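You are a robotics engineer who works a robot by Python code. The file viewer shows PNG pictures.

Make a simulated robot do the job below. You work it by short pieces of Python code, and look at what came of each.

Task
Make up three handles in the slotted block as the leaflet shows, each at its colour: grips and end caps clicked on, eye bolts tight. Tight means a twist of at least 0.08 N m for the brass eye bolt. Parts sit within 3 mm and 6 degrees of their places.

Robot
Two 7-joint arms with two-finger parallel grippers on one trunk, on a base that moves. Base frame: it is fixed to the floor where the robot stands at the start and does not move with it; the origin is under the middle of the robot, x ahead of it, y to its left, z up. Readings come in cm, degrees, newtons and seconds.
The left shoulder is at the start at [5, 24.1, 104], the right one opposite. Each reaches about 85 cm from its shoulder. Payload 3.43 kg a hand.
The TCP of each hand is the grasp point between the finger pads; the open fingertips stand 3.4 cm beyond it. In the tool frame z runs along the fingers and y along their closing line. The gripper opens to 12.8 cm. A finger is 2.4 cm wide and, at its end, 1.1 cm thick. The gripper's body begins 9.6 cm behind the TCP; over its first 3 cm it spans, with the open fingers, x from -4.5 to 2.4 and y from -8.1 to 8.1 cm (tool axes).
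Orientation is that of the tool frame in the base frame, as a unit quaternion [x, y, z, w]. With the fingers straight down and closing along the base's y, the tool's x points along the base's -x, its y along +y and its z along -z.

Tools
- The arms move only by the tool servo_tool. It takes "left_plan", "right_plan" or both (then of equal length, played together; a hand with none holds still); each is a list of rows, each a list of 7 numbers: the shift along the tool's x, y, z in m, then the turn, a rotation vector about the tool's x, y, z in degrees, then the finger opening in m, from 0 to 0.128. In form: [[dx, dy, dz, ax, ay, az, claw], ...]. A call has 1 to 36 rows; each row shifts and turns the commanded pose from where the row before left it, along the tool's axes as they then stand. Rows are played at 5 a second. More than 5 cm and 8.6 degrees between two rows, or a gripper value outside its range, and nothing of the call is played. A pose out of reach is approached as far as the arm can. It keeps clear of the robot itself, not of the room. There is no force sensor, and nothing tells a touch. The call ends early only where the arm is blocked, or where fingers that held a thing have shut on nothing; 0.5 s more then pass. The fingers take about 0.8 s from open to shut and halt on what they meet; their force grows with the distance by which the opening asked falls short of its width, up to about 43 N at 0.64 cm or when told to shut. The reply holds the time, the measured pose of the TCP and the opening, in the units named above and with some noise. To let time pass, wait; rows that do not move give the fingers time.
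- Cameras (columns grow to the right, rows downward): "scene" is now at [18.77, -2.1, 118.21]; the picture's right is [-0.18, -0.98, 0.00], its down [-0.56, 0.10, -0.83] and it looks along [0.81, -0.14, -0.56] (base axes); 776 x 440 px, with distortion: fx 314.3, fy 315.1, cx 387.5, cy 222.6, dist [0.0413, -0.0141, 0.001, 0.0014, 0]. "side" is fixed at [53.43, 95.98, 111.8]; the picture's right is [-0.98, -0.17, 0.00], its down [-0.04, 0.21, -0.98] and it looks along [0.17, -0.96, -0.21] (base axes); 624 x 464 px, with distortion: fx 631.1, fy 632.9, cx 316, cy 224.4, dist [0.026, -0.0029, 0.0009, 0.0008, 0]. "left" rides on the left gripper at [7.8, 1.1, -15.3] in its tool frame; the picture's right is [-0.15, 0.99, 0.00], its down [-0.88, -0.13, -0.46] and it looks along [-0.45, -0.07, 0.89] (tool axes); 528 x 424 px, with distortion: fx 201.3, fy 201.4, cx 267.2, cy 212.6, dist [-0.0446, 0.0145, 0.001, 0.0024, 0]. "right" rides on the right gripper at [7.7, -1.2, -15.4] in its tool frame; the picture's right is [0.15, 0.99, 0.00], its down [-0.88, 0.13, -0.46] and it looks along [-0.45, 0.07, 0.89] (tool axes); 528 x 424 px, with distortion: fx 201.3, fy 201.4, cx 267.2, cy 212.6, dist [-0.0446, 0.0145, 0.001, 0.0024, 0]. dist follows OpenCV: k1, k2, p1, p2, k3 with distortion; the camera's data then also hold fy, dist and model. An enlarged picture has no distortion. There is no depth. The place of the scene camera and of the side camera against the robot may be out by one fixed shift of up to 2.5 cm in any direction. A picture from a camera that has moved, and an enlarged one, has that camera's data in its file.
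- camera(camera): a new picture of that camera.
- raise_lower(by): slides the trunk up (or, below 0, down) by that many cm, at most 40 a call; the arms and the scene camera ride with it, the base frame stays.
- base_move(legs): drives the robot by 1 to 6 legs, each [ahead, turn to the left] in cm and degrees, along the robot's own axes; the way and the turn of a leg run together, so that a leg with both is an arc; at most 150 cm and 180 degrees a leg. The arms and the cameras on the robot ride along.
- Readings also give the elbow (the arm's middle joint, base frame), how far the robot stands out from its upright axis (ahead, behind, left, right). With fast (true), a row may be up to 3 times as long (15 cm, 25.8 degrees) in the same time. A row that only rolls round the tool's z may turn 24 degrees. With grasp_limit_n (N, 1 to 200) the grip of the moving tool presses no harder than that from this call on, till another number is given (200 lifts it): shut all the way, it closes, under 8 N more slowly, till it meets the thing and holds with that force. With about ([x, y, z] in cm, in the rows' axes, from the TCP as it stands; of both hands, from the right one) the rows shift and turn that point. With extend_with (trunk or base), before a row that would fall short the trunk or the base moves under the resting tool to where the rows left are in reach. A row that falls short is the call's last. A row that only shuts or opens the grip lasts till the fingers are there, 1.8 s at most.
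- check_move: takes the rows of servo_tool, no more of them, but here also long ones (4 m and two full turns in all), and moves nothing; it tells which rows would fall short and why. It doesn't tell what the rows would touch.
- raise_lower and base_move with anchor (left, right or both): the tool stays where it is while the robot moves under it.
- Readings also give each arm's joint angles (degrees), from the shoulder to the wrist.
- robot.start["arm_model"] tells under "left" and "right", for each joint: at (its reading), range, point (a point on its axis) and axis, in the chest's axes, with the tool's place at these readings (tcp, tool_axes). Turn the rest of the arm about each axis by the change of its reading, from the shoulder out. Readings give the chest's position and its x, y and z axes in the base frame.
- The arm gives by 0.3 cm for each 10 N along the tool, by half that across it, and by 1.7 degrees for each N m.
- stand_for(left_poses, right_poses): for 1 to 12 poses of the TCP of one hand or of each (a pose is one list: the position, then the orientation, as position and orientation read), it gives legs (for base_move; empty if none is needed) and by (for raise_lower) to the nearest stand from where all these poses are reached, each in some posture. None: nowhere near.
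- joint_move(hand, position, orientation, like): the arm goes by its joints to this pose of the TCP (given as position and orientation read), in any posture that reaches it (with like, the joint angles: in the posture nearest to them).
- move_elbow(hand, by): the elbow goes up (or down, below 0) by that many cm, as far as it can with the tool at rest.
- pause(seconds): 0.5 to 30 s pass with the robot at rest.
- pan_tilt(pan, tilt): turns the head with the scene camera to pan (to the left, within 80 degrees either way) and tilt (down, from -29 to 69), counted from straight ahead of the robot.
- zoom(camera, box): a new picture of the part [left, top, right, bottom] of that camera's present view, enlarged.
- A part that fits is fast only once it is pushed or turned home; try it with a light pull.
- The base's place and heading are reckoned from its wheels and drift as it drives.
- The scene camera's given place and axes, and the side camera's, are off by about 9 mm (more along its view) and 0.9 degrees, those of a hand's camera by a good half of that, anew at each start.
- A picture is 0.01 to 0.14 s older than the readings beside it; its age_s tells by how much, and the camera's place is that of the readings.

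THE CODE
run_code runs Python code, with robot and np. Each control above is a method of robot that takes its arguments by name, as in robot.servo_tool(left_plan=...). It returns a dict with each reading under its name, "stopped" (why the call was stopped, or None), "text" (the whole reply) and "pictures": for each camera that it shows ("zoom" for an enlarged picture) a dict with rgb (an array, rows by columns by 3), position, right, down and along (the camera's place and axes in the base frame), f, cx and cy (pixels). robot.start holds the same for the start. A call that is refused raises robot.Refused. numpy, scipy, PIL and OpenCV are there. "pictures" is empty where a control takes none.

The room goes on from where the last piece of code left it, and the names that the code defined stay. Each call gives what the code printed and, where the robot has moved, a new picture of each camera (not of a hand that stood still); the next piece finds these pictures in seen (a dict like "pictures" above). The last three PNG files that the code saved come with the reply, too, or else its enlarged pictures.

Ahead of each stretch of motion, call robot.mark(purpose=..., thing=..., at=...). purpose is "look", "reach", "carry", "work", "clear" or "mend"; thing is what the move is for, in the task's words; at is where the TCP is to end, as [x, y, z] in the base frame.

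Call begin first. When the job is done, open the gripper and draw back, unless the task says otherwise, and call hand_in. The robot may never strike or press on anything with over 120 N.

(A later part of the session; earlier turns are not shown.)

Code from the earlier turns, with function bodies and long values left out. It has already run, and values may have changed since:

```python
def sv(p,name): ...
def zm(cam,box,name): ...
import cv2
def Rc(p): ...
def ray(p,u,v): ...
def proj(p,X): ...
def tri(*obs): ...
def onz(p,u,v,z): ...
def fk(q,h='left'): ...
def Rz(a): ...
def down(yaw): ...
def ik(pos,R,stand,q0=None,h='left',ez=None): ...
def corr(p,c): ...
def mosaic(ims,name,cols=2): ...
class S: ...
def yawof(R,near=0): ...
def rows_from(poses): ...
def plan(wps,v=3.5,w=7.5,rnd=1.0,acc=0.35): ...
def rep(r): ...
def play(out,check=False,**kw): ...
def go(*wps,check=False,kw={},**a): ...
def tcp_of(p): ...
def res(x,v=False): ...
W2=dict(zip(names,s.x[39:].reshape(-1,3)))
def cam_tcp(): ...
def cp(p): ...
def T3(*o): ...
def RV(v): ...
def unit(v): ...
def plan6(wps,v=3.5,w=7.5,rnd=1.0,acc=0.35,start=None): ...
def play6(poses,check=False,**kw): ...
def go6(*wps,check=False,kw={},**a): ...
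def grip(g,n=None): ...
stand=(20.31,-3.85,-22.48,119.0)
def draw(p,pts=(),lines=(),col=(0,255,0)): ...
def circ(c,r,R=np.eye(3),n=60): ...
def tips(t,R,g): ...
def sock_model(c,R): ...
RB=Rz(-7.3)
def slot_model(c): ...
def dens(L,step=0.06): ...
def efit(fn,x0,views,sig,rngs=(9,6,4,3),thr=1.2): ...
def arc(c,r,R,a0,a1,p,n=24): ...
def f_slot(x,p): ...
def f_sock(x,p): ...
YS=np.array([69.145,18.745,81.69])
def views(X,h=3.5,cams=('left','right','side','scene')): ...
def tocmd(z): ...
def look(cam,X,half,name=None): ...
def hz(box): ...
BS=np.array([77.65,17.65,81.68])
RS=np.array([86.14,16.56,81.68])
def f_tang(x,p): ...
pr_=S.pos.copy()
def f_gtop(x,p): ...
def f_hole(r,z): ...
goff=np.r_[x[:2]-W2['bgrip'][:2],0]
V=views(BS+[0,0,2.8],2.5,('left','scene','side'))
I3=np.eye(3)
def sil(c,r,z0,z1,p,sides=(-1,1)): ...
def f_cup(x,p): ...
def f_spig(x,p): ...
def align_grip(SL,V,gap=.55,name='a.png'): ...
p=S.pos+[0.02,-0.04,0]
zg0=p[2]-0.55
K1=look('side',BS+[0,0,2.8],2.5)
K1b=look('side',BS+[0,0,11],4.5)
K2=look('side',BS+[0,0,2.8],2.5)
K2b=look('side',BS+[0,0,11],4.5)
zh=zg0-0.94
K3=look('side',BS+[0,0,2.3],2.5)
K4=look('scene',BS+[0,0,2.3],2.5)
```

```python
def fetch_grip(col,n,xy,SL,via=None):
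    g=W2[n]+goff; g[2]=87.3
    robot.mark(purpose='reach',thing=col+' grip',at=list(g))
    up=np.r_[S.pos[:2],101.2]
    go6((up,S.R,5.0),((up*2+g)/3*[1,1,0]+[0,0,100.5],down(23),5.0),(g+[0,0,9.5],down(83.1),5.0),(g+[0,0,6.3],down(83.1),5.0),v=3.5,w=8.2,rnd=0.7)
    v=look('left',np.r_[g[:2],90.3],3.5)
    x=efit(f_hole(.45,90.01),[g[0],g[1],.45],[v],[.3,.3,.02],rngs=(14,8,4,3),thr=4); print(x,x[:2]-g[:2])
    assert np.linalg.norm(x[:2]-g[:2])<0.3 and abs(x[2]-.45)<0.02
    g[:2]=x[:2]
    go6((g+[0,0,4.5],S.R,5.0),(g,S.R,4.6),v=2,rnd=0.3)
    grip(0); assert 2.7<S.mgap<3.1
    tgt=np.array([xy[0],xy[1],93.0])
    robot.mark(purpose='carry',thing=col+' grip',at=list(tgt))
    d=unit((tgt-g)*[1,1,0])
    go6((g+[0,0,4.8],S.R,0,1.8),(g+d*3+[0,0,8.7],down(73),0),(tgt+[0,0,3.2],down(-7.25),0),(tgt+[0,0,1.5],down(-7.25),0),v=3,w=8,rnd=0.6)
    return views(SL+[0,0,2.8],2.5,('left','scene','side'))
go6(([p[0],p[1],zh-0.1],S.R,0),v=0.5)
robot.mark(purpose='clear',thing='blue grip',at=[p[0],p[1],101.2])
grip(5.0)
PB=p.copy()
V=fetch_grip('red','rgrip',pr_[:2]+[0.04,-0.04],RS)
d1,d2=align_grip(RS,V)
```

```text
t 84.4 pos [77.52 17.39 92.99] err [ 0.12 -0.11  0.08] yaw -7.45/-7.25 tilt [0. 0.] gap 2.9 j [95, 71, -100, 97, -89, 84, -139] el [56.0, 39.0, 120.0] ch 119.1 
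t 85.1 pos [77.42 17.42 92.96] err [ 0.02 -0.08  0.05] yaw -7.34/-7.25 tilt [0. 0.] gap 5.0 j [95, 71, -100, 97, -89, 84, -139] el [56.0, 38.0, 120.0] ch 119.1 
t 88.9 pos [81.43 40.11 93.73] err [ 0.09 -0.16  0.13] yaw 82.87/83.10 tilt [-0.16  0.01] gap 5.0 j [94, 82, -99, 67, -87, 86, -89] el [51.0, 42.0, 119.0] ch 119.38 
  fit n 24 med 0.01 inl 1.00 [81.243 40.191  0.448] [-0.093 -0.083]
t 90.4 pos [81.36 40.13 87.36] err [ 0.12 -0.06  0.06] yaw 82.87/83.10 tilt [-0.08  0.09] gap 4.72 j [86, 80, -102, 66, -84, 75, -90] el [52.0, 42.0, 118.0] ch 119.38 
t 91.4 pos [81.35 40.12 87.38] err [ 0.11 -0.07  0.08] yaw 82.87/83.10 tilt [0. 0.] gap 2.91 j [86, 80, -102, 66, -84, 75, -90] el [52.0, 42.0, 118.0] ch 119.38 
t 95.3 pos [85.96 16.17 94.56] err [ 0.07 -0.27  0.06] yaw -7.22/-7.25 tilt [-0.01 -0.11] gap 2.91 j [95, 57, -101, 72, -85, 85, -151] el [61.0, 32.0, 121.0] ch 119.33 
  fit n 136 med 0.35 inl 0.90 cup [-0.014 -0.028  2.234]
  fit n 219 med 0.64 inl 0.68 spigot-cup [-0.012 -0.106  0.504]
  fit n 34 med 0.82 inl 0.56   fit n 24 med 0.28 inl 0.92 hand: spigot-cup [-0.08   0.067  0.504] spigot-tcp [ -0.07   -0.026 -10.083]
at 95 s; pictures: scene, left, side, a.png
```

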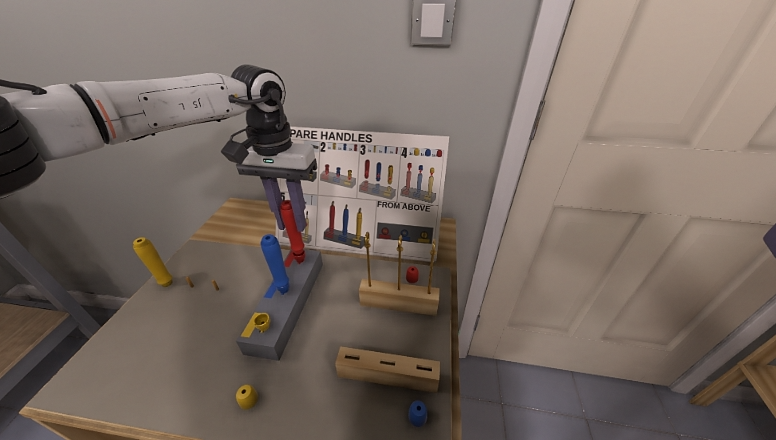

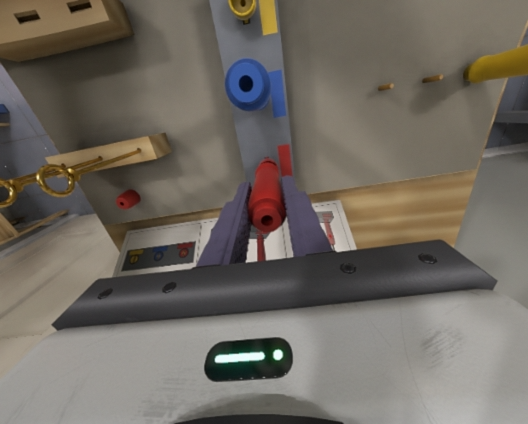

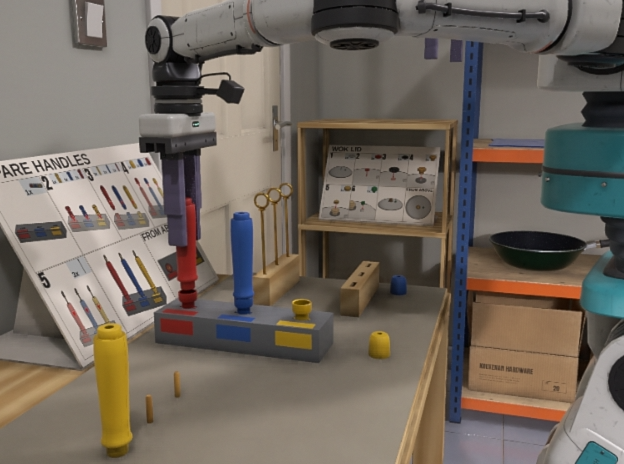

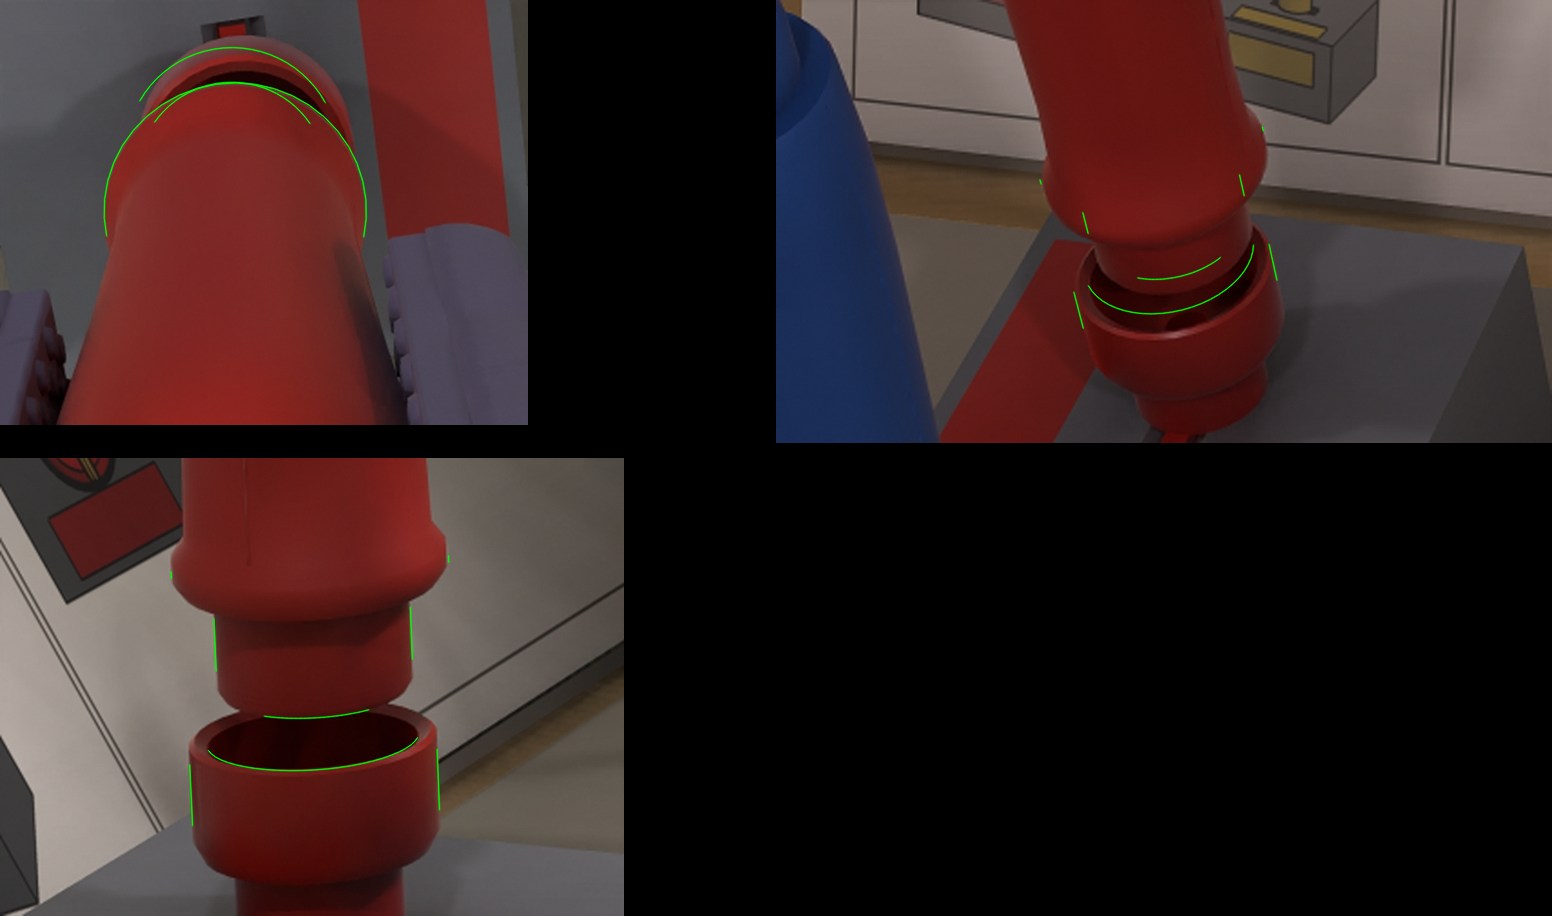

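```python
def coarse(fn,x0,p,rg=30):
    im=cv2.GaussianBlur(p['rgb'].astype(np.float32),(0,0),1.5); gx=cv2.Sobel(im,cv2.CV_32F,1,0)/8; gy=cv2.Sobel(im,cv2.CV_32F,0,1)/8; q=cp(p); UV=[];N=[]
    for L in fn(np.array(x0,float),p):
        L=np.array(L)
        if len(L)==2: L=np.linspace(L[0],L[1],max(2,int(np.linalg.norm(L[1]-L[0])/0.07)))
        uv=proj(q,L); t=np.diff(uv,axis=0); t/=np.linalg.norm(t,axis=1)[:,None]; UV.append((uv[1:]+uv[:-1])/2); N.append(np.c_[-t[:,1],t[:,0]])
    UV=np.concatenate(UV);N=np.concatenate(N); k=np.arange(-rg,rg+1); H,W=im.shape[:2]
    U=np.clip(np.round(UV[:,0]).astype(int)[None,None]+k[None,:,None],0,W-1); Vv=np.clip(np.round(UV[:,1]).astype(int)[None,None]+k[:,None,None],0,H-1)
    sc_=np.sqrt(np.linalg.norm(gx[Vv,U]*N[:,0,None]+gy[Vv,U]*N[:,1,None],axis=-1)).sum(-1); j,i=np.unravel_index(sc_.argmax(),sc_.shape)
    return np.array([k[i],k[j]],float)
def fit1(fn,x0,p,mode,rg=25,thr=.7):
    """one view; mode 'z': on the level of x0; mode 'v': in the upright plane facing the camera"""
    x0=np.array(x0,float); q=cp(p); uv=proj(q,x0)+coarse(fn,x0,p,rg); o,d=ray(q,*uv)
    n=np.array([0,0,1.]) if mode=='z' else unit((x0-o)*[1,1,0]); X=o+d*((x0-o)@n)/(d@n)
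    e1=unit(np.cross(n,[1,0,0.3])); e2=np.cross(n,e1)
    y=efit(lambda y,p:fn(X+y[0]*e1+y[1]*e2,p),[0,0],[p],[.5,.5],rngs=(4,3),thr=thr); return X+y[0]*e1+y[1]*e2
def fuse(ds,dh,X,ps):
    n1=unit(np.cross((np.array(X)-cp(ps)['position'])*[1,1,0],[0,0,1]))[:2]; n2=S.R[:2,1]; n3=S.R[:2,0]
    A=np.array([n1,n2,0.4*n3]); return np.linalg.lstsq(A,[n1@ds[:2],n2@dh[:2],0.4*n3@dh[:2]],rcond=None)[0]
def align_grip(SL,V,name='a.png'):
    c=fit1(f_cup,SL+[0,0,2.25],V[2],'v'); s=fit1(f_spig,c+[0,0,.53],V[2],'v'); print('\nside: spigot-cup',s-c)
    sh=fit1(f_spig,[*S.pos[:2],s[2]],V[0],'z'); ch=fit1(f_cup,[*S.pos[:2],c[2]],V[0],'z'); print('\nhand: spigot-cup',sh-ch,'spigot-tcp',sh-S.pos)
    mosaic([draw(V[0],[],f_cup(ch,V[0])+f_spig(sh,V[0])),V[1],draw(V[2],[],f_cup(c,V[2])+f_spig(s,V[2]))],name)
    d=fuse(s-c,sh-ch,c,V[2]); print('fused',d); return np.r_[d,(s-c)[2]]
d=align_grip(RS,V)
```

```text
fit n 72 med 0.25 inl 0.85   fit n 120 med 0.78 inl 0.68 
side: spigot-cup [-0.049 -0.019  0.528]
  fit n 24 med 0.32 inl 0.88   fit n 47 med 0.50 inl 0.96 
hand: spigot-cup [ 0.006 -0.124  0.528] spigot-tcp [ -0.077  -0.023 -10.047]
fused [-0.005 -0.124]
at 95 s; pictures: a.png
```

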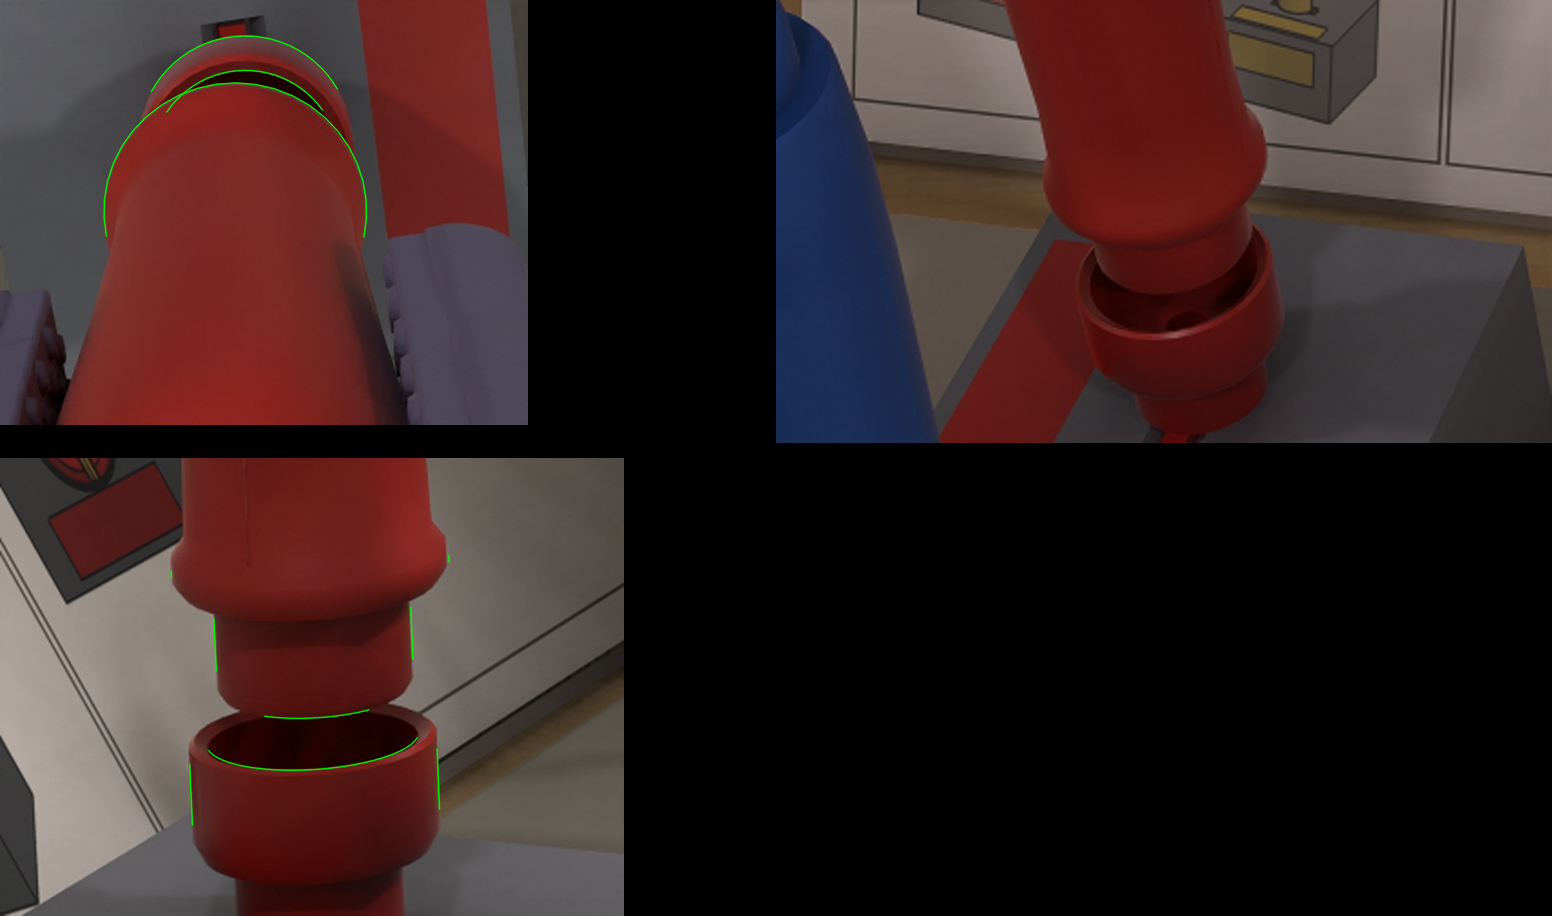

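```python
def press_grip(col,SL,d):
    p=S.pos-[d[0],d[1],0]; zh=p[2]-d[2]-0.94
    robot.mark(purpose='work',thing=col+' grip',at=[p[0],p[1],zh])
    go6((p+[0,0,-0.25],S.R,0),([p[0],p[1],zh-0.95],S.R,0),v=0.42,rnd=0.05)
    K2=look('side',SL+[0,0,2.3],2.5)
    go6(([p[0],p[1],zh+0.35],S.R,0),v=0.6)
    K3=look('side',SL+[0,0,2.3],2.5)
    mosaic([K2,K3],'a.png'); return np.array([p[0],p[1],zh])
PR=press_grip('red',RS,d)
```

```text
t 97.0 pos [86.   16.24 92.99] err [ 0.1  -0.32  0.91] yaw -7.11/-7.25 tilt [ 0.23 -0.01] gap 2.91 j [94, 57, -101, 71, -85, 83, -151] el [61.0, 32.0, 120.0] ch 119.26 
t 98.3 pos [85.83 16.46 93.54] err [-0.07 -0.1   0.16] yaw -7.22/-7.25 tilt [ 0.23 -0.01] gap 2.91 j [94, 57, -101, 72, -86, 84, -151] el [61.0, 32.0, 120.0] ch 119.23
at 98 s; pictures: scene, left, side, a.png
```

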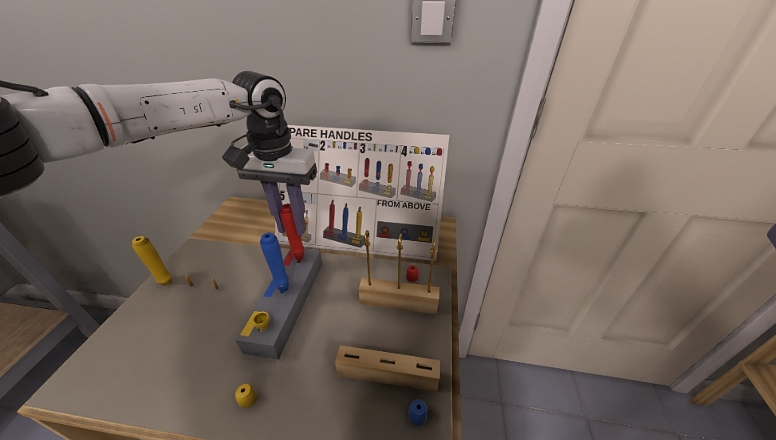

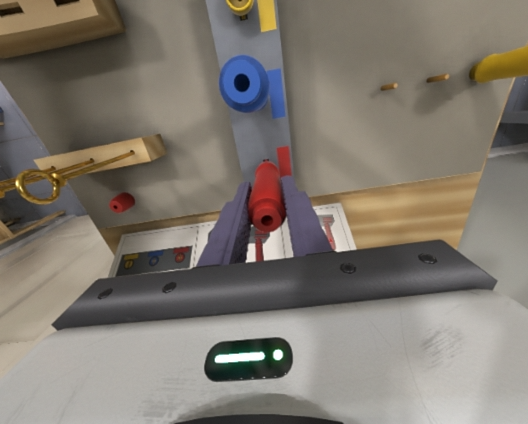

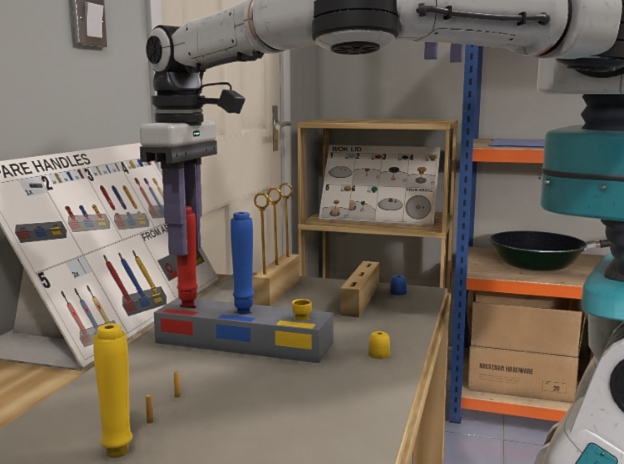

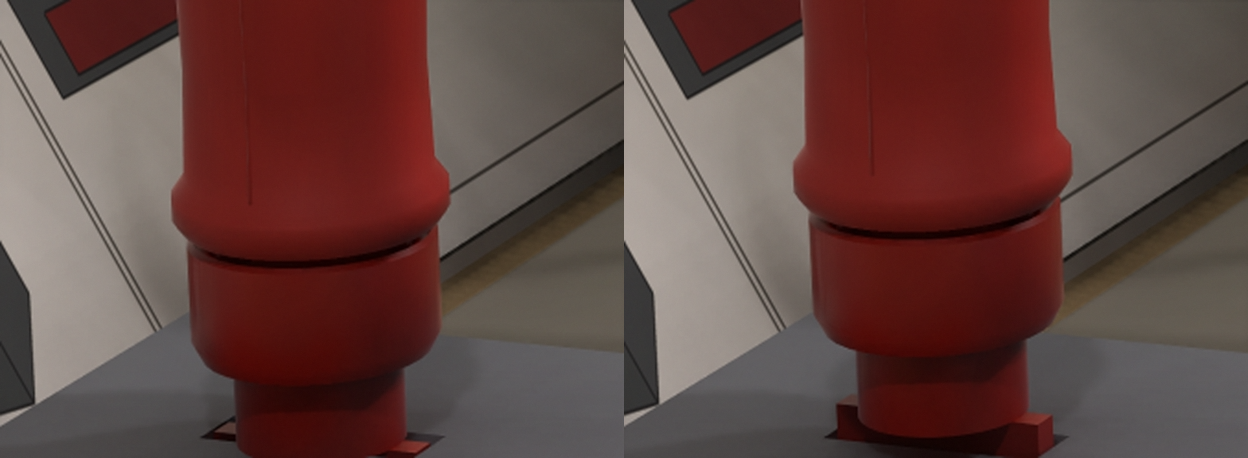

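```python
go6((PR-[0,0,0.1],S.R,0),v=0.5)
robot.mark(purpose='clear',thing='red grip',at=[PR[0],PR[1],101.2])
grip(5.0)
goff=goff+[-0.12,-0.1,0]
V=fetch_grip('yellow','ygrip',PB[:2]+(YS-BS)[:2]+[0.04,0],YS)
d=align_grip(YS,V)
```

```text
t 99.1 pos [85.92 16.45 93.16] err [ 0.02 -0.11  0.23] yaw -7.11/-7.25 tilt [ 0.22 -0.13] gap 2.91 j [94, 57, -101, 71, -86, 83, -151] el [61.0, 33.0, 120.0] ch 119.23 
t 99.9 pos [85.93 16.44 93.17] err [ 0.03 -0.12  0.24] yaw -7.11/-7.25 tilt [ 0.22 -0.13] gap 5.03 j [94, 57, -101, 71, -86, 83, -151] el [61.0, 33.0, 120.0] ch 119.23 
t 103.7 pos [82.1  45.87 93.58] err [ 0.2  -0.29 -0.02] yaw 83.03/83.10 tilt [-0.09 -0.08] gap 5.03 j [93, 80, -99, 53, -86, 86, -102] el [52.0, 41.0, 120.0] ch 119.53 
  fit n 24 med 0.01 inl 1.00 [81.882 46.21   0.449] [-0.017  0.053]
t 105.2 pos [81.94 45.95 87.4 ] err [ 0.06 -0.26  0.1 ] yaw 83.19/83.10 tilt [ 0.16 -0.01] gap 4.71 j [83, 78, -101, 51, -80, 75, -103] el [53.0, 41.0, 118.0] ch 119.53 
t 106.6 pos [81.92 45.96 87.42] err [ 0.04 -0.25  0.12] yaw 83.19/83.10 tilt [ 0.16 -0.01] gap 2.91 j [83, 78, -101, 51, -80, 75, -103] el [53.0, 41.0, 118.0] ch 119.53 
t 110.6 pos [68.94 18.49 94.68] err [ 0.   -0.11  0.18] yaw -7.45/-7.25 tilt [-0.1   0.24] gap 2.91 j [100, 83, -102, 118, -90, 87, -130] el [51.0, 43.0, 120.0] ch 119.34 
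  fit n 72 med 0.65 inl 0.89   fit n 120 med 0.25 inl 1.00 
side: spigot-cup [-0.026 -0.005  0.438]
  fit n 23 med 0.43 inl 1.00   fit n 40 med 0.26 inl 0.72 
hand: spigot-cup [-0.043  0.047  0.438] spigot-tcp [ -0.052   0.02  -10.123]
fused [-0.037  0.047]
at 111 s; pictures: scene, left, side, a.png
```

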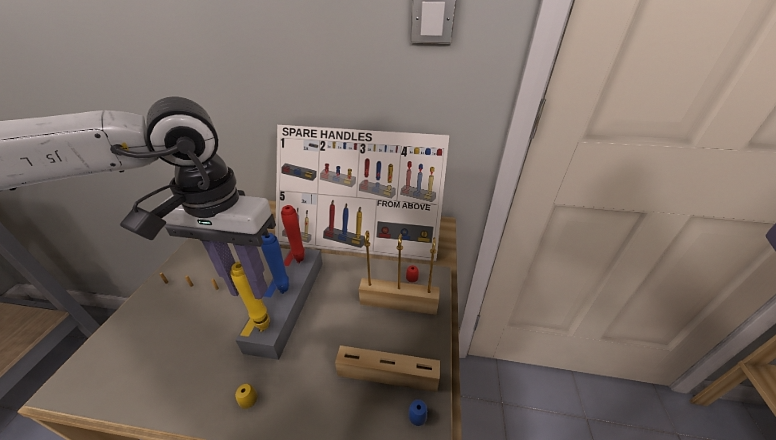

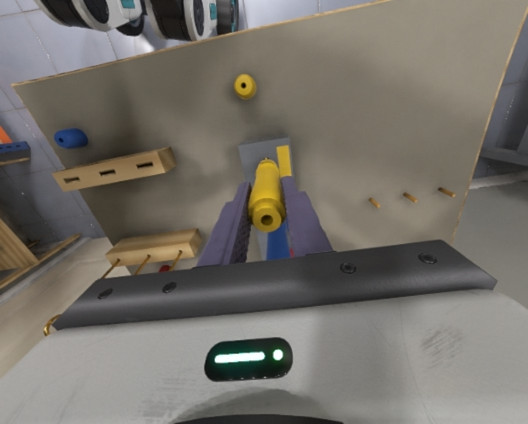

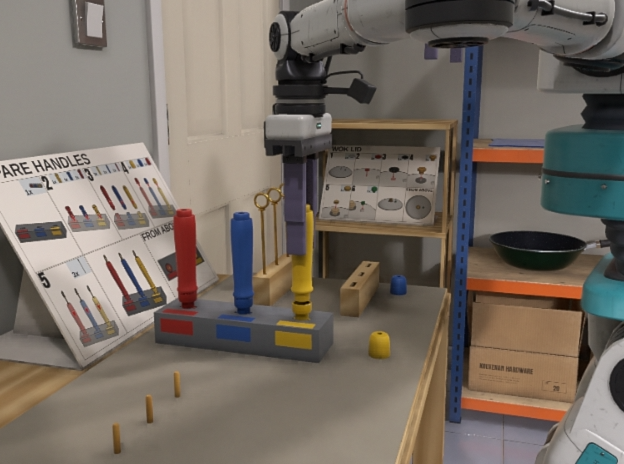

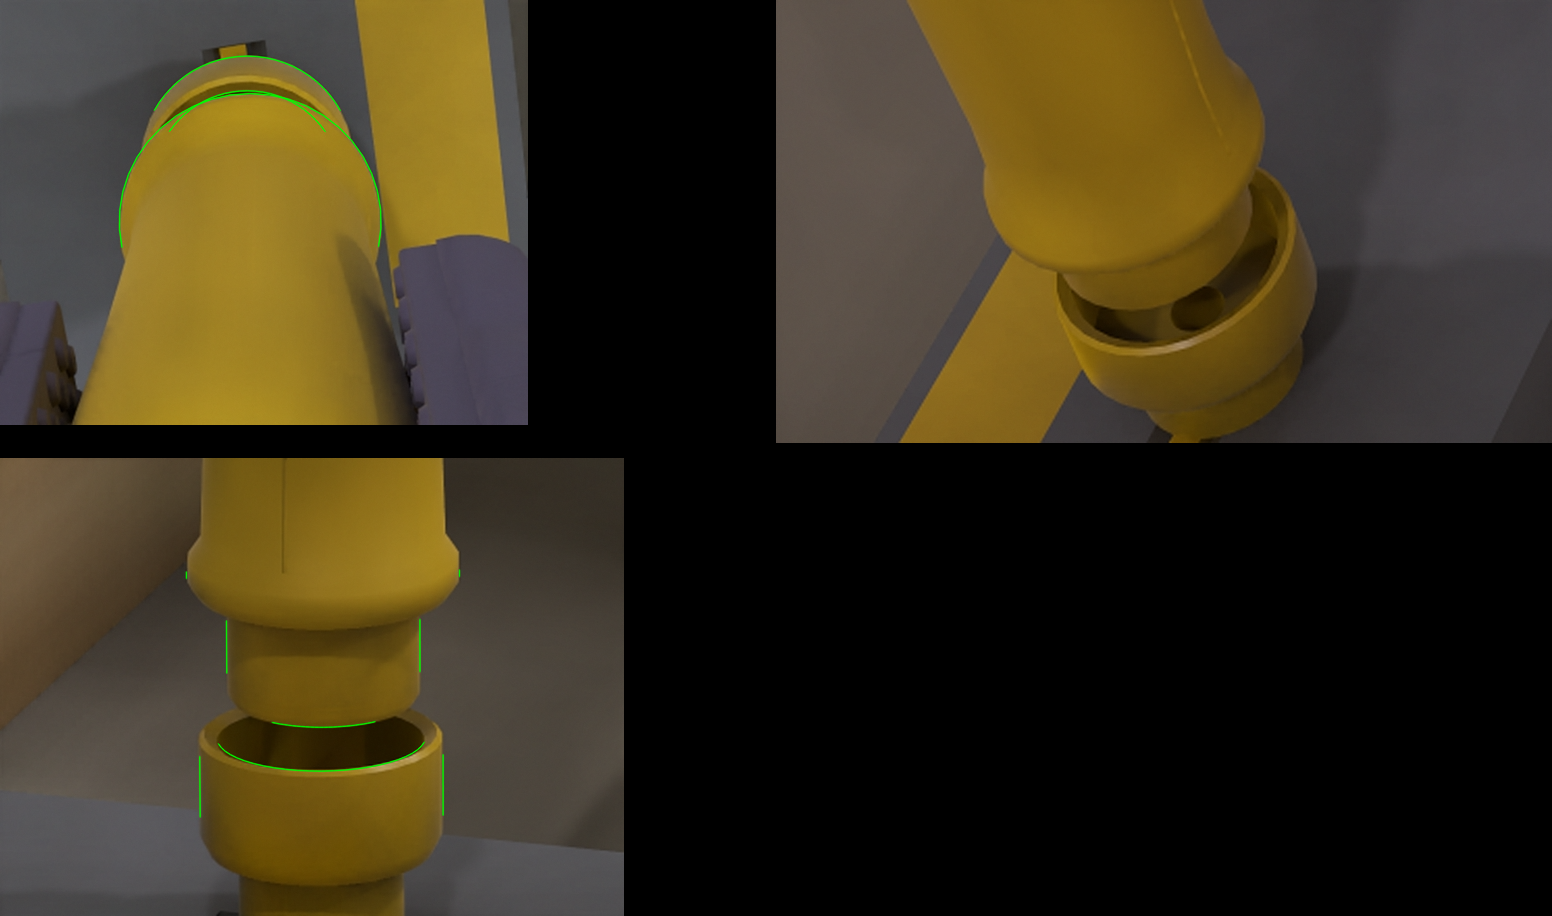

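```python
PY=press_grip('yellow',YS,d)
mosaic([look('left',W2['ycap'],2.5),look('scene',W2['ycap'],2.5),look('side',BS+[-0,0,13.5],2.5),look('side',RS+[0,0,13.5],2.5)],'b.png')
q=np.array(S.r['left_joint angles'])
for p,yw in [([58.3,18.5,81.2],-7),([58.3,18.5,81.2],30),([58.3,18.5,101],-7),([57,-9,81.2],-7),([85.4,-8.9,81.2],173),([85.4,-8.9,101],173),([85.9,16.5,101],173),([85.9,16.5,118],173),([85.9,16.5,118],263),([69,18.5,118],263)]:
    q0=q.copy(); q0[6]+=yw; a=ik(p,down(yw),stand,q0=q0); print(p,yw,a[0].round(0),round(a[1],2),a[2].round(0),round(a[3],1))
```

```text
t 112.7 pos [68.92 18.35 93.2 ] err [-0.05 -0.2   1.03] yaw -7.45/-7.25 tilt [-0.08  0.58] gap 2.91 j [97, 82, -103, 117, -92, 85, -130] el [51.0, 42.0, 120.0] ch 119.37 
t 114.0 pos [69.05 18.37 93.74] err [ 0.08 -0.18  0.27] yaw -7.34/-7.25 tilt [0.01 0.23] gap 2.91 j [98, 83, -102, 118, -91, 86, -130] el [51.0, 42.0, 120.0] ch 119.42 
[58.3, 18.5, 81.2] -7 [  82.   87. -116.  133. -115.   66. -114.] 0.0 [ 49.  44. 118.] 28.1
[58.3, 18.5, 81.2] 30 [  82.   87. -116.  133. -115.   66.  -77.] 0.0 [ 49.  44. 118.] 28.1
[58.3, 18.5, 101] -7 [ 107.   94.  -92.  140.  -80.  100. -118.] 0.0 [ 46.  45. 119.] 24.9
[57, -9, 81.2] -7 [  75.   31. -101.  113. -109.   78.  -79.] 0.0 [ 64.  19. 112.] 37.1
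[85.4, -8.9, 81.2] 173 [ 79.  15. -98.  38. -88.  74.  39.] 0.0 [ 64.  11. 113.] 59.0
[85.4, -8.9, 101] 173 [ 98.  19. -95.  47. -83.  93.  43.] 0.0 [ 65.  13. 123.] 57.5
[85.9, 16.5, 101] 173 [102.  57. -98.  71. -85.  94.  29.] 0.0 [ 61.  33. 122.] 52.1
[85.9, 16.5, 118] 173 [118.  46. -95.  53. -84. 113.  22.] 0.0 [ 61.  28. 129.] 56.5
[85.9, 16.5, 118] 263 [118.  46. -95.  53. -84. 113. 112.] 0.0 [ 61.  28. 129.] 56.5
[69, 18.5, 118] 263 [ 142.   70. -110.  102.  -67.  115.  139.] 0.0 [ 53.  40. 128.] 41.6
at 114 s; pictures: scene, left, side, a.png, b.png
```

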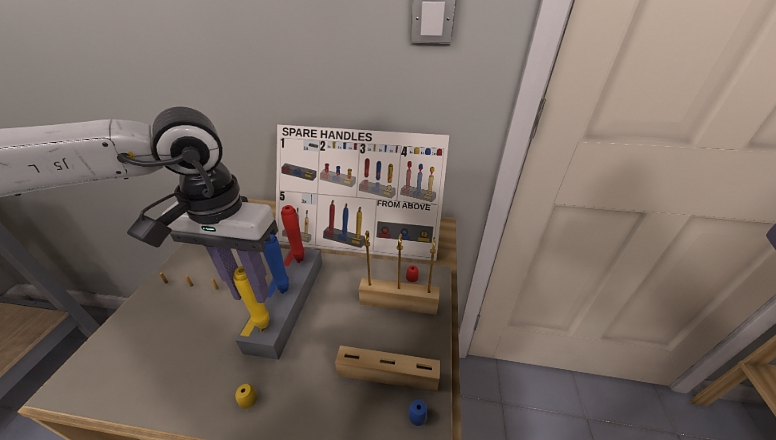

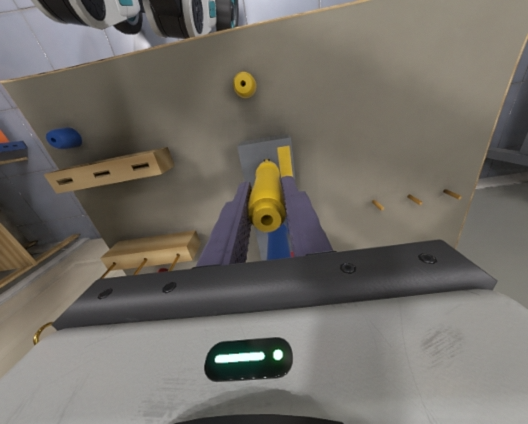

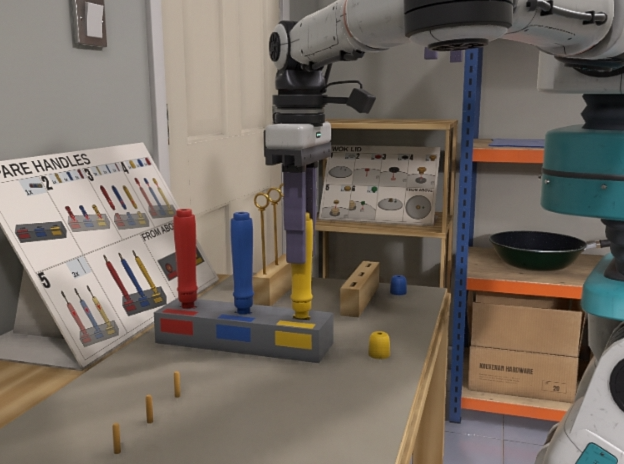

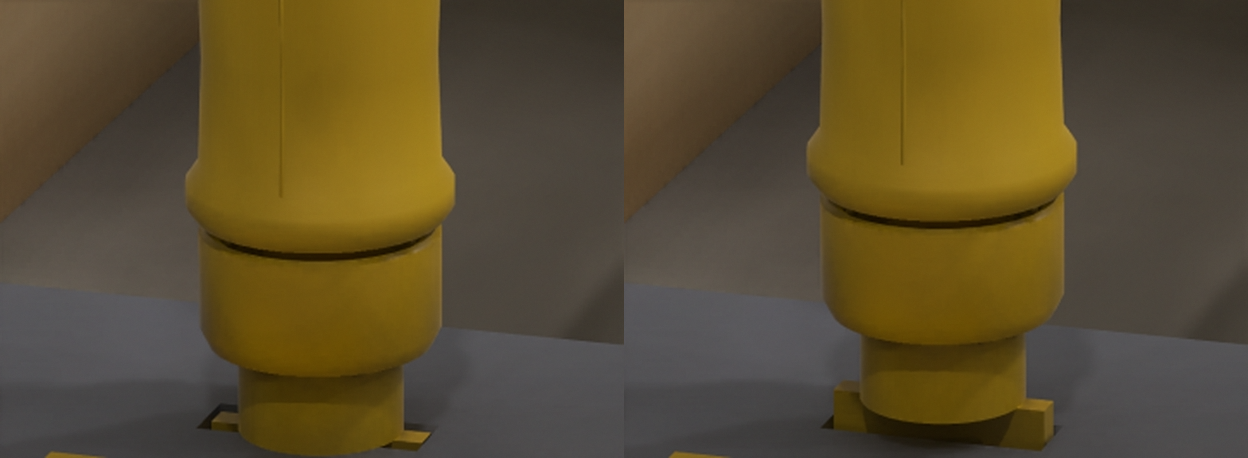

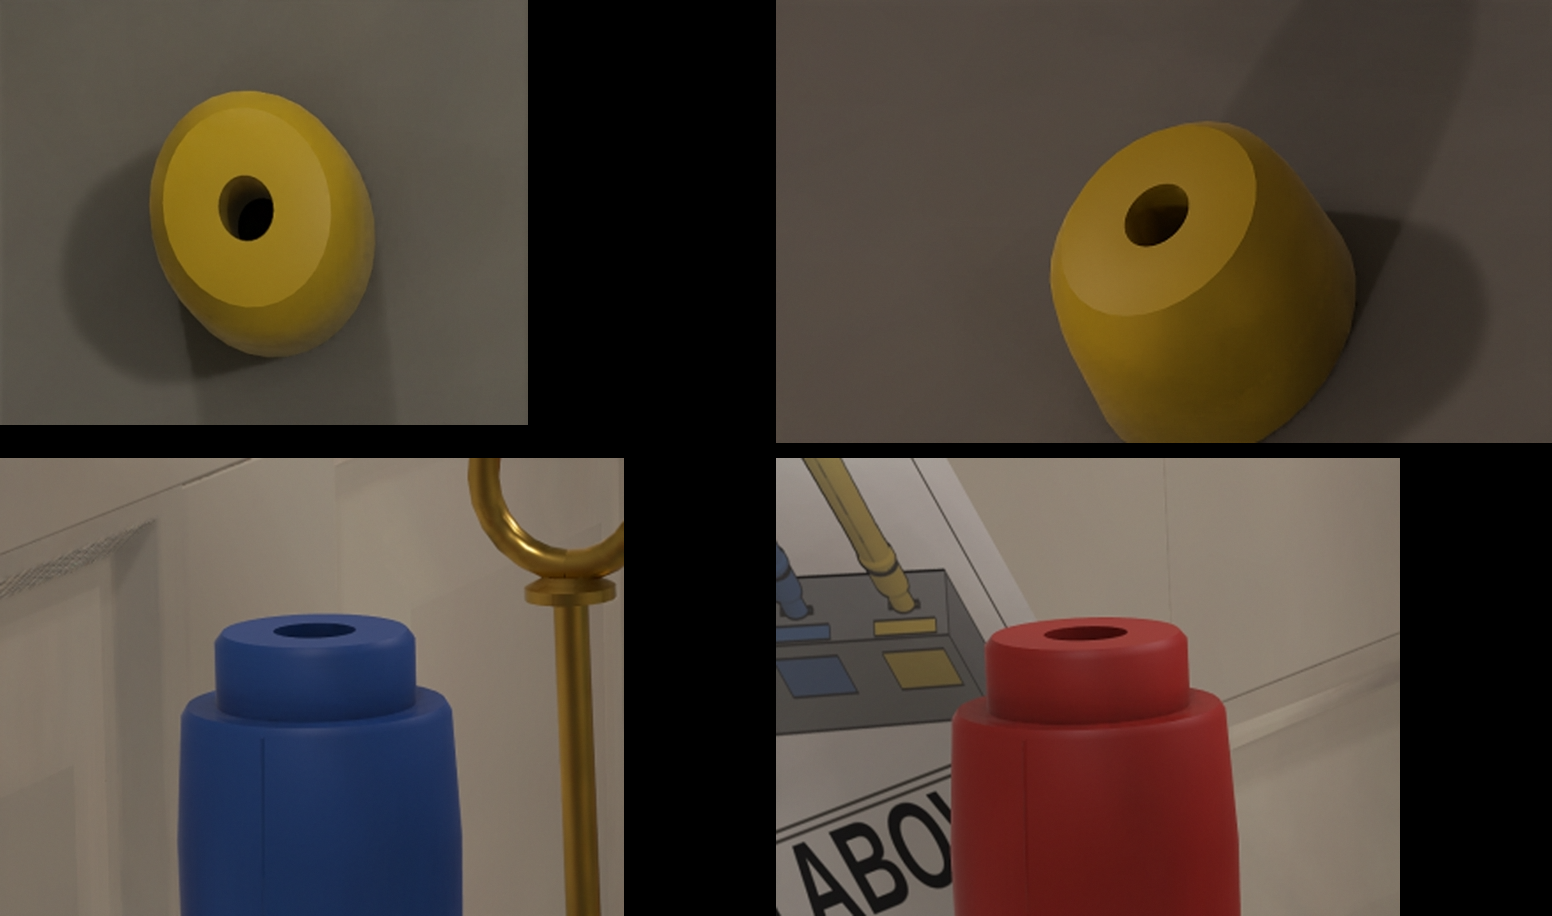

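```python
go6((PY-[0,0,0.1],S.R,0),v=0.5)
robot.mark(purpose='clear',thing='yellow grip',at=list(PY+RB@[-4,0,0]))
grip(5.0)
def f_captop(x,p): return [circ(x[:3],.34,I3,24),circ(x[:3],1.05,I3,24)]
def f_capbot(x,p): return [arc(np.array(x[:3]),1.43,I3,-70,70,p)]+sil(x,1.45,.03,.25,p)
def f_gshoulder(x,p):
    c=np.array(x[:3])
    if p['cam']=='left': return [arc(c-[0,0,.9],1.44,I3,-55,55,p)]
    return sil(c,1.065,-.15,-.7,p)+sil(c,1.46,-1.0,-1.3,p)+[arc(c-[0,0,.8],1.065,I3,-70,70,p)]
def take_cap(g):
    v=look('left',np.r_[g[:2],80.2],3.5); x=fit1(f_captop,[g[0],g[1],80.15],v,'z',rg=30,thr=2); print('cap',x,x[:2]-g[:2]); sv({'rgb':draw(v,[],f_captop(x,v))},'b.png')
    assert np.linalg.norm(x[:2]-g[:2])<0.45
    g=np.r_[x[:2],g[2]]
    go6((g+[0,0,2.2],S.R,4.8),(g,S.R,4.4),v=1.5,rnd=0.2)
    grip(0); assert 2.5<S.mgap<3.0
    return g
def align_cap(SL,name='a.png'):
    V=views(SL+[0,0,14.6],2.8,('left','scene','side'))
    c=fit1(f_gshoulder,SL+[0,0,14.1],V[2],'v',rg=35); s=fit1(f_capbot,c+[0,0,.4],V[2],'v'); print('\nside: grip top',c-SL,'cap-grip',s-c)
    sh=fit1(f_captop,[*S.pos[:2],s[2]+2.97],V[0],'z',thr=2); ch=fit1(f_gshoulder,[*S.pos[:2],c[2]],V[0],'z'); print('\nhand: cap-grip',sh-ch,'cap-tcp',sh-S.pos)
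    mosaic([draw(V[0],[],f_gshoulder(ch,V[0])+f_captop(sh,V[0])+[arc(sh-[0,0,2.97],1.45,I3,-60,60,V[0])]),V[1],draw(V[2],[],f_gshoulder(c,V[2])+f_capbot(s,V[2]))],name)
    d=fuse(s-c,sh-ch,c,V[2]); print('fused',d); return np.r_[d,(s-c)[2]]
g=W2['ycap']+[-0.12,-0.2,0]; g[2]=80.85
robot.mark(purpose='reach',thing='yellow end cap',at=list(g))
go6((S.pos+RB@[-5,0,-1],S.R,5.0),(g+[0,0,7],S.R,4.8),(g+[0,0,3.2],S.R,4.8),v=3,rnd=0.8)
g=take_cap(g)
tgt=np.r_[PY[:2],g[2]+17.8]
robot.mark(purpose='carry',thing='yellow end cap',at=list(tgt))
go6((g+[0,0,5],S.R,0,2),(tgt+RB@[-6,0,3],S.R,0),(tgt+[0,0,3.2],S.R,0),(tgt+[0,0,1.25],S.R,0),v=3,rnd=0.6)
d=align_cap(YS)
```

```text
t 114.8 pos [69.17 18.43 93.11] err [ 0.2  -0.12  0.09] yaw -7.34/-7.25 tilt [0.01 0.23] gap 2.91 j [97, 83, -103, 117, -92, 85, -130] el [51.0, 42.0, 120.0] ch 119.43 
t 115.5 pos [69.17 18.43 93.12] err [ 0.2  -0.12  0.1 ] yaw -7.34/-7.25 tilt [0.01 0.23] gap 5.0 j [97, 82, -103, 117, -92, 85, -130] el [51.0, 42.0, 119.0] ch 119.43 
t 117.5 pos [58.43 18.3  84.2 ] err [ 0.07 -0.07  0.15] yaw -7.34/-7.25 tilt [0.01 0.23] gap 5.0 j [83, 89, -111, 135, -111, 71, -116] el [48.0, 45.0, 118.0] ch 119.43 
  fit n 46 med 0.59 inl 0.78 cap [58.46  18.345 80.15 ] [ 0.103 -0.021]
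t 119.0 pos [58.5  18.2  80.91] err [ 0.04 -0.15  0.06] yaw -7.34/-7.25 tilt [0.01 0.23] gap 4.39 j [79, 86, -113, 132, -115, 66, -114] el [49.0, 44.0, 118.0] ch 119.43 
t 119.6 pos [58.51 18.21 80.91] err [ 0.05 -0.14  0.06] yaw -7.34/-7.25 tilt [0.01 0.23] gap 2.76 j [79, 86, -113, 132, -115, 66, -114] el [49.0, 44.0, 118.0] ch 119.42 
t 122.5 pos [ 69.09  18.36 100.05] err [ 0.12 -0.19  0.15] yaw -7.34/-7.25 tilt [0.01 0.11] gap 2.76 j [104, 82, -96, 117, -85, 96, -130] el [51.0, 43.0, 120.0] ch 119.43 
  fit n 101 med 0.64 inl 0.70   fit n 45 med 0.07 inl 0.84 
side: grip top [-0.021 -0.004 14.034] cap-grip [0.301 0.058 0.153]
  fit n 38 med 0.97 inl 0.55   fit n 24 med 0.25 inl 0.88 
hand: cap-grip [ 0.157 -0.062  3.123] cap-tcp [ 0.106 -0.073 -1.053]
fused [ 0.302 -0.073]
at 123 s; pictures: scene, left, side, b.png, a.png
```

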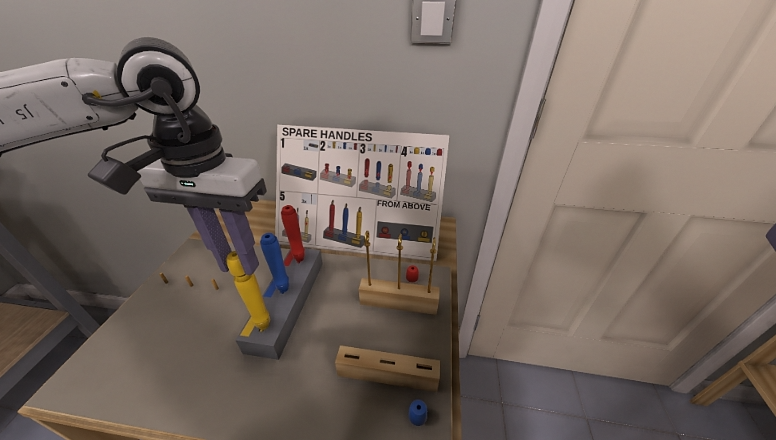

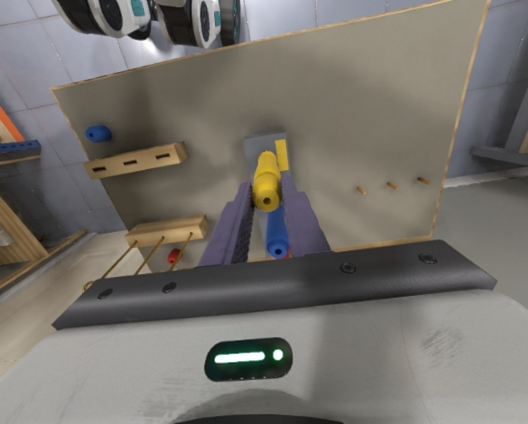

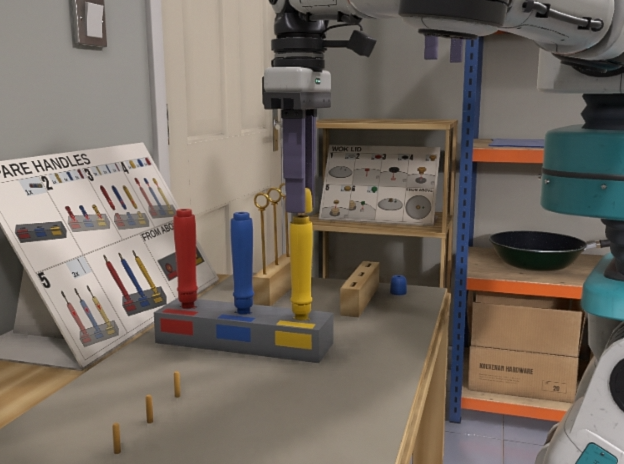

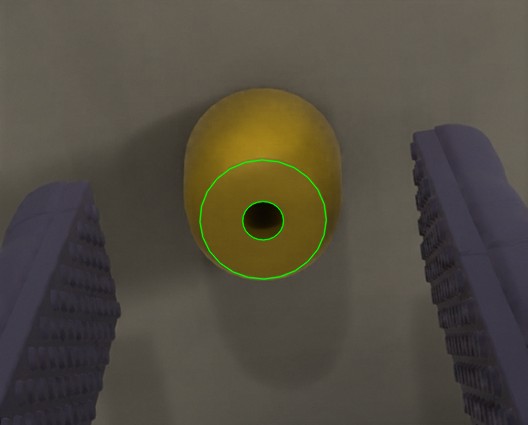

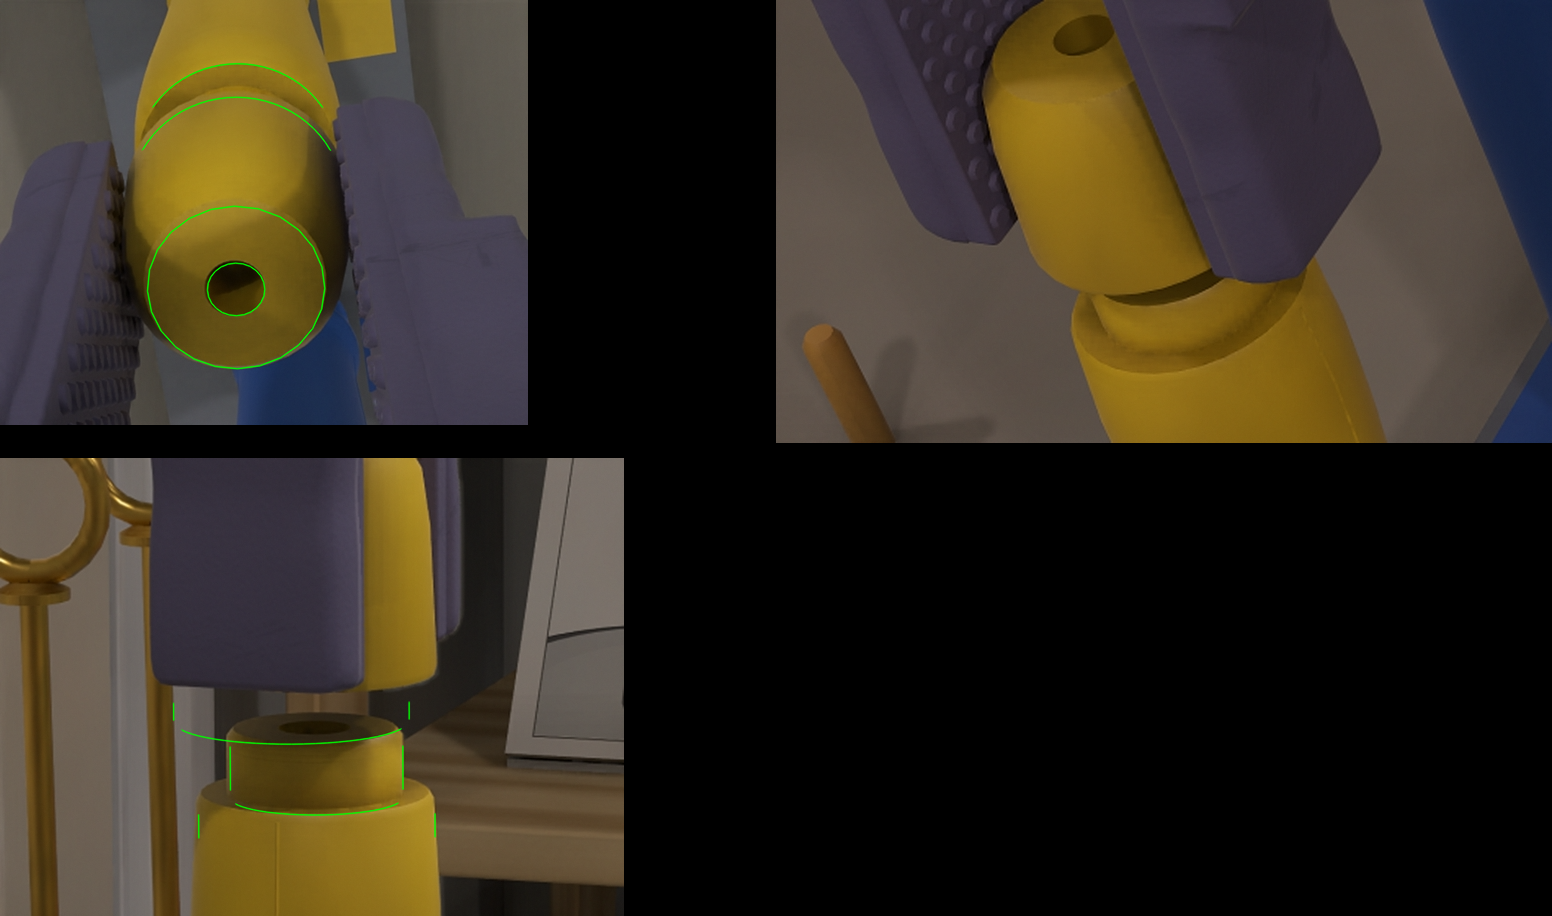

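```python
def f_captop(x,p): return [circ(x[:3],.35,I3,24),circ(x[:3],1.08,I3,24)]
def f_capbot(x,p): return [arc(np.array(x[:3]),1.44,I3,30,75,p,12)]+sil(x,1.46,.05,.45,p,(1,))
def f_gshoulder(x,p):
    c=np.array(x[:3])
    if p['cam']=='left': return [arc(c-[0,0,.9],1.44,I3,-55,55,p)]
    return sil(c,1.085,-.15,-.7,p)+sil(c,1.475,-1.0,-1.3,p)+[arc(c-[0,0,.85],1.085,I3,-70,70,p),circ(c,.45,I3,24)]
def align_cap(SL,name='a.png',gap=.65):
    V=views(SL+[0,0,14.6],2.8,('left','scene','side'))
    c=fit1(f_gshoulder,SL+[0,0,14.1],V[2],'v',rg=35); s=fit1(f_capbot,c+[0,0,gap],V[2],'v',rg=20); print('\nside: grip top',c-SL,'cap-grip',s-c)
    sh=fit1(f_captop,[*S.pos[:2],s[2]+2.97],V[0],'z',thr=1); ch=fit1(f_gshoulder,[*S.pos[:2],c[2]],V[0],'z',rg=20); print('\nhand: cap-grip',sh-ch,'cap-tcp',sh-S.pos)
    mosaic([draw(V[0],[],f_gshoulder(ch,V[0])+f_captop(sh,V[0])+[arc(sh-[0,0,2.97],1.45,I3,-60,60,V[0])]),V[1],draw(V[2],[],f_gshoulder(c,V[2])+f_capbot(s,V[2]))],name)
    d=fuse(s-c,sh-ch,c,V[2]); print('fused',d); return np.r_[d,(s-c)[2]]
d=align_cap(YS)
```

```text
fit n 140 med 0.48 inl 0.89   fit n 48 med 0.22 inl 1.00 
side: grip top [-0.001 -0.    14.109] cap-grip [-0.044 -0.008  0.701]
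  fit n 45 med 0.44 inl 0.76   fit n 24 med 1.15 inl 0.54 
hand: cap-grip [-0.429  0.108  3.671] cap-tcp [-0.177 -0.007 -0.43 ]
fused [-0.116  0.085]
at 123 s; pictures: a.png
```

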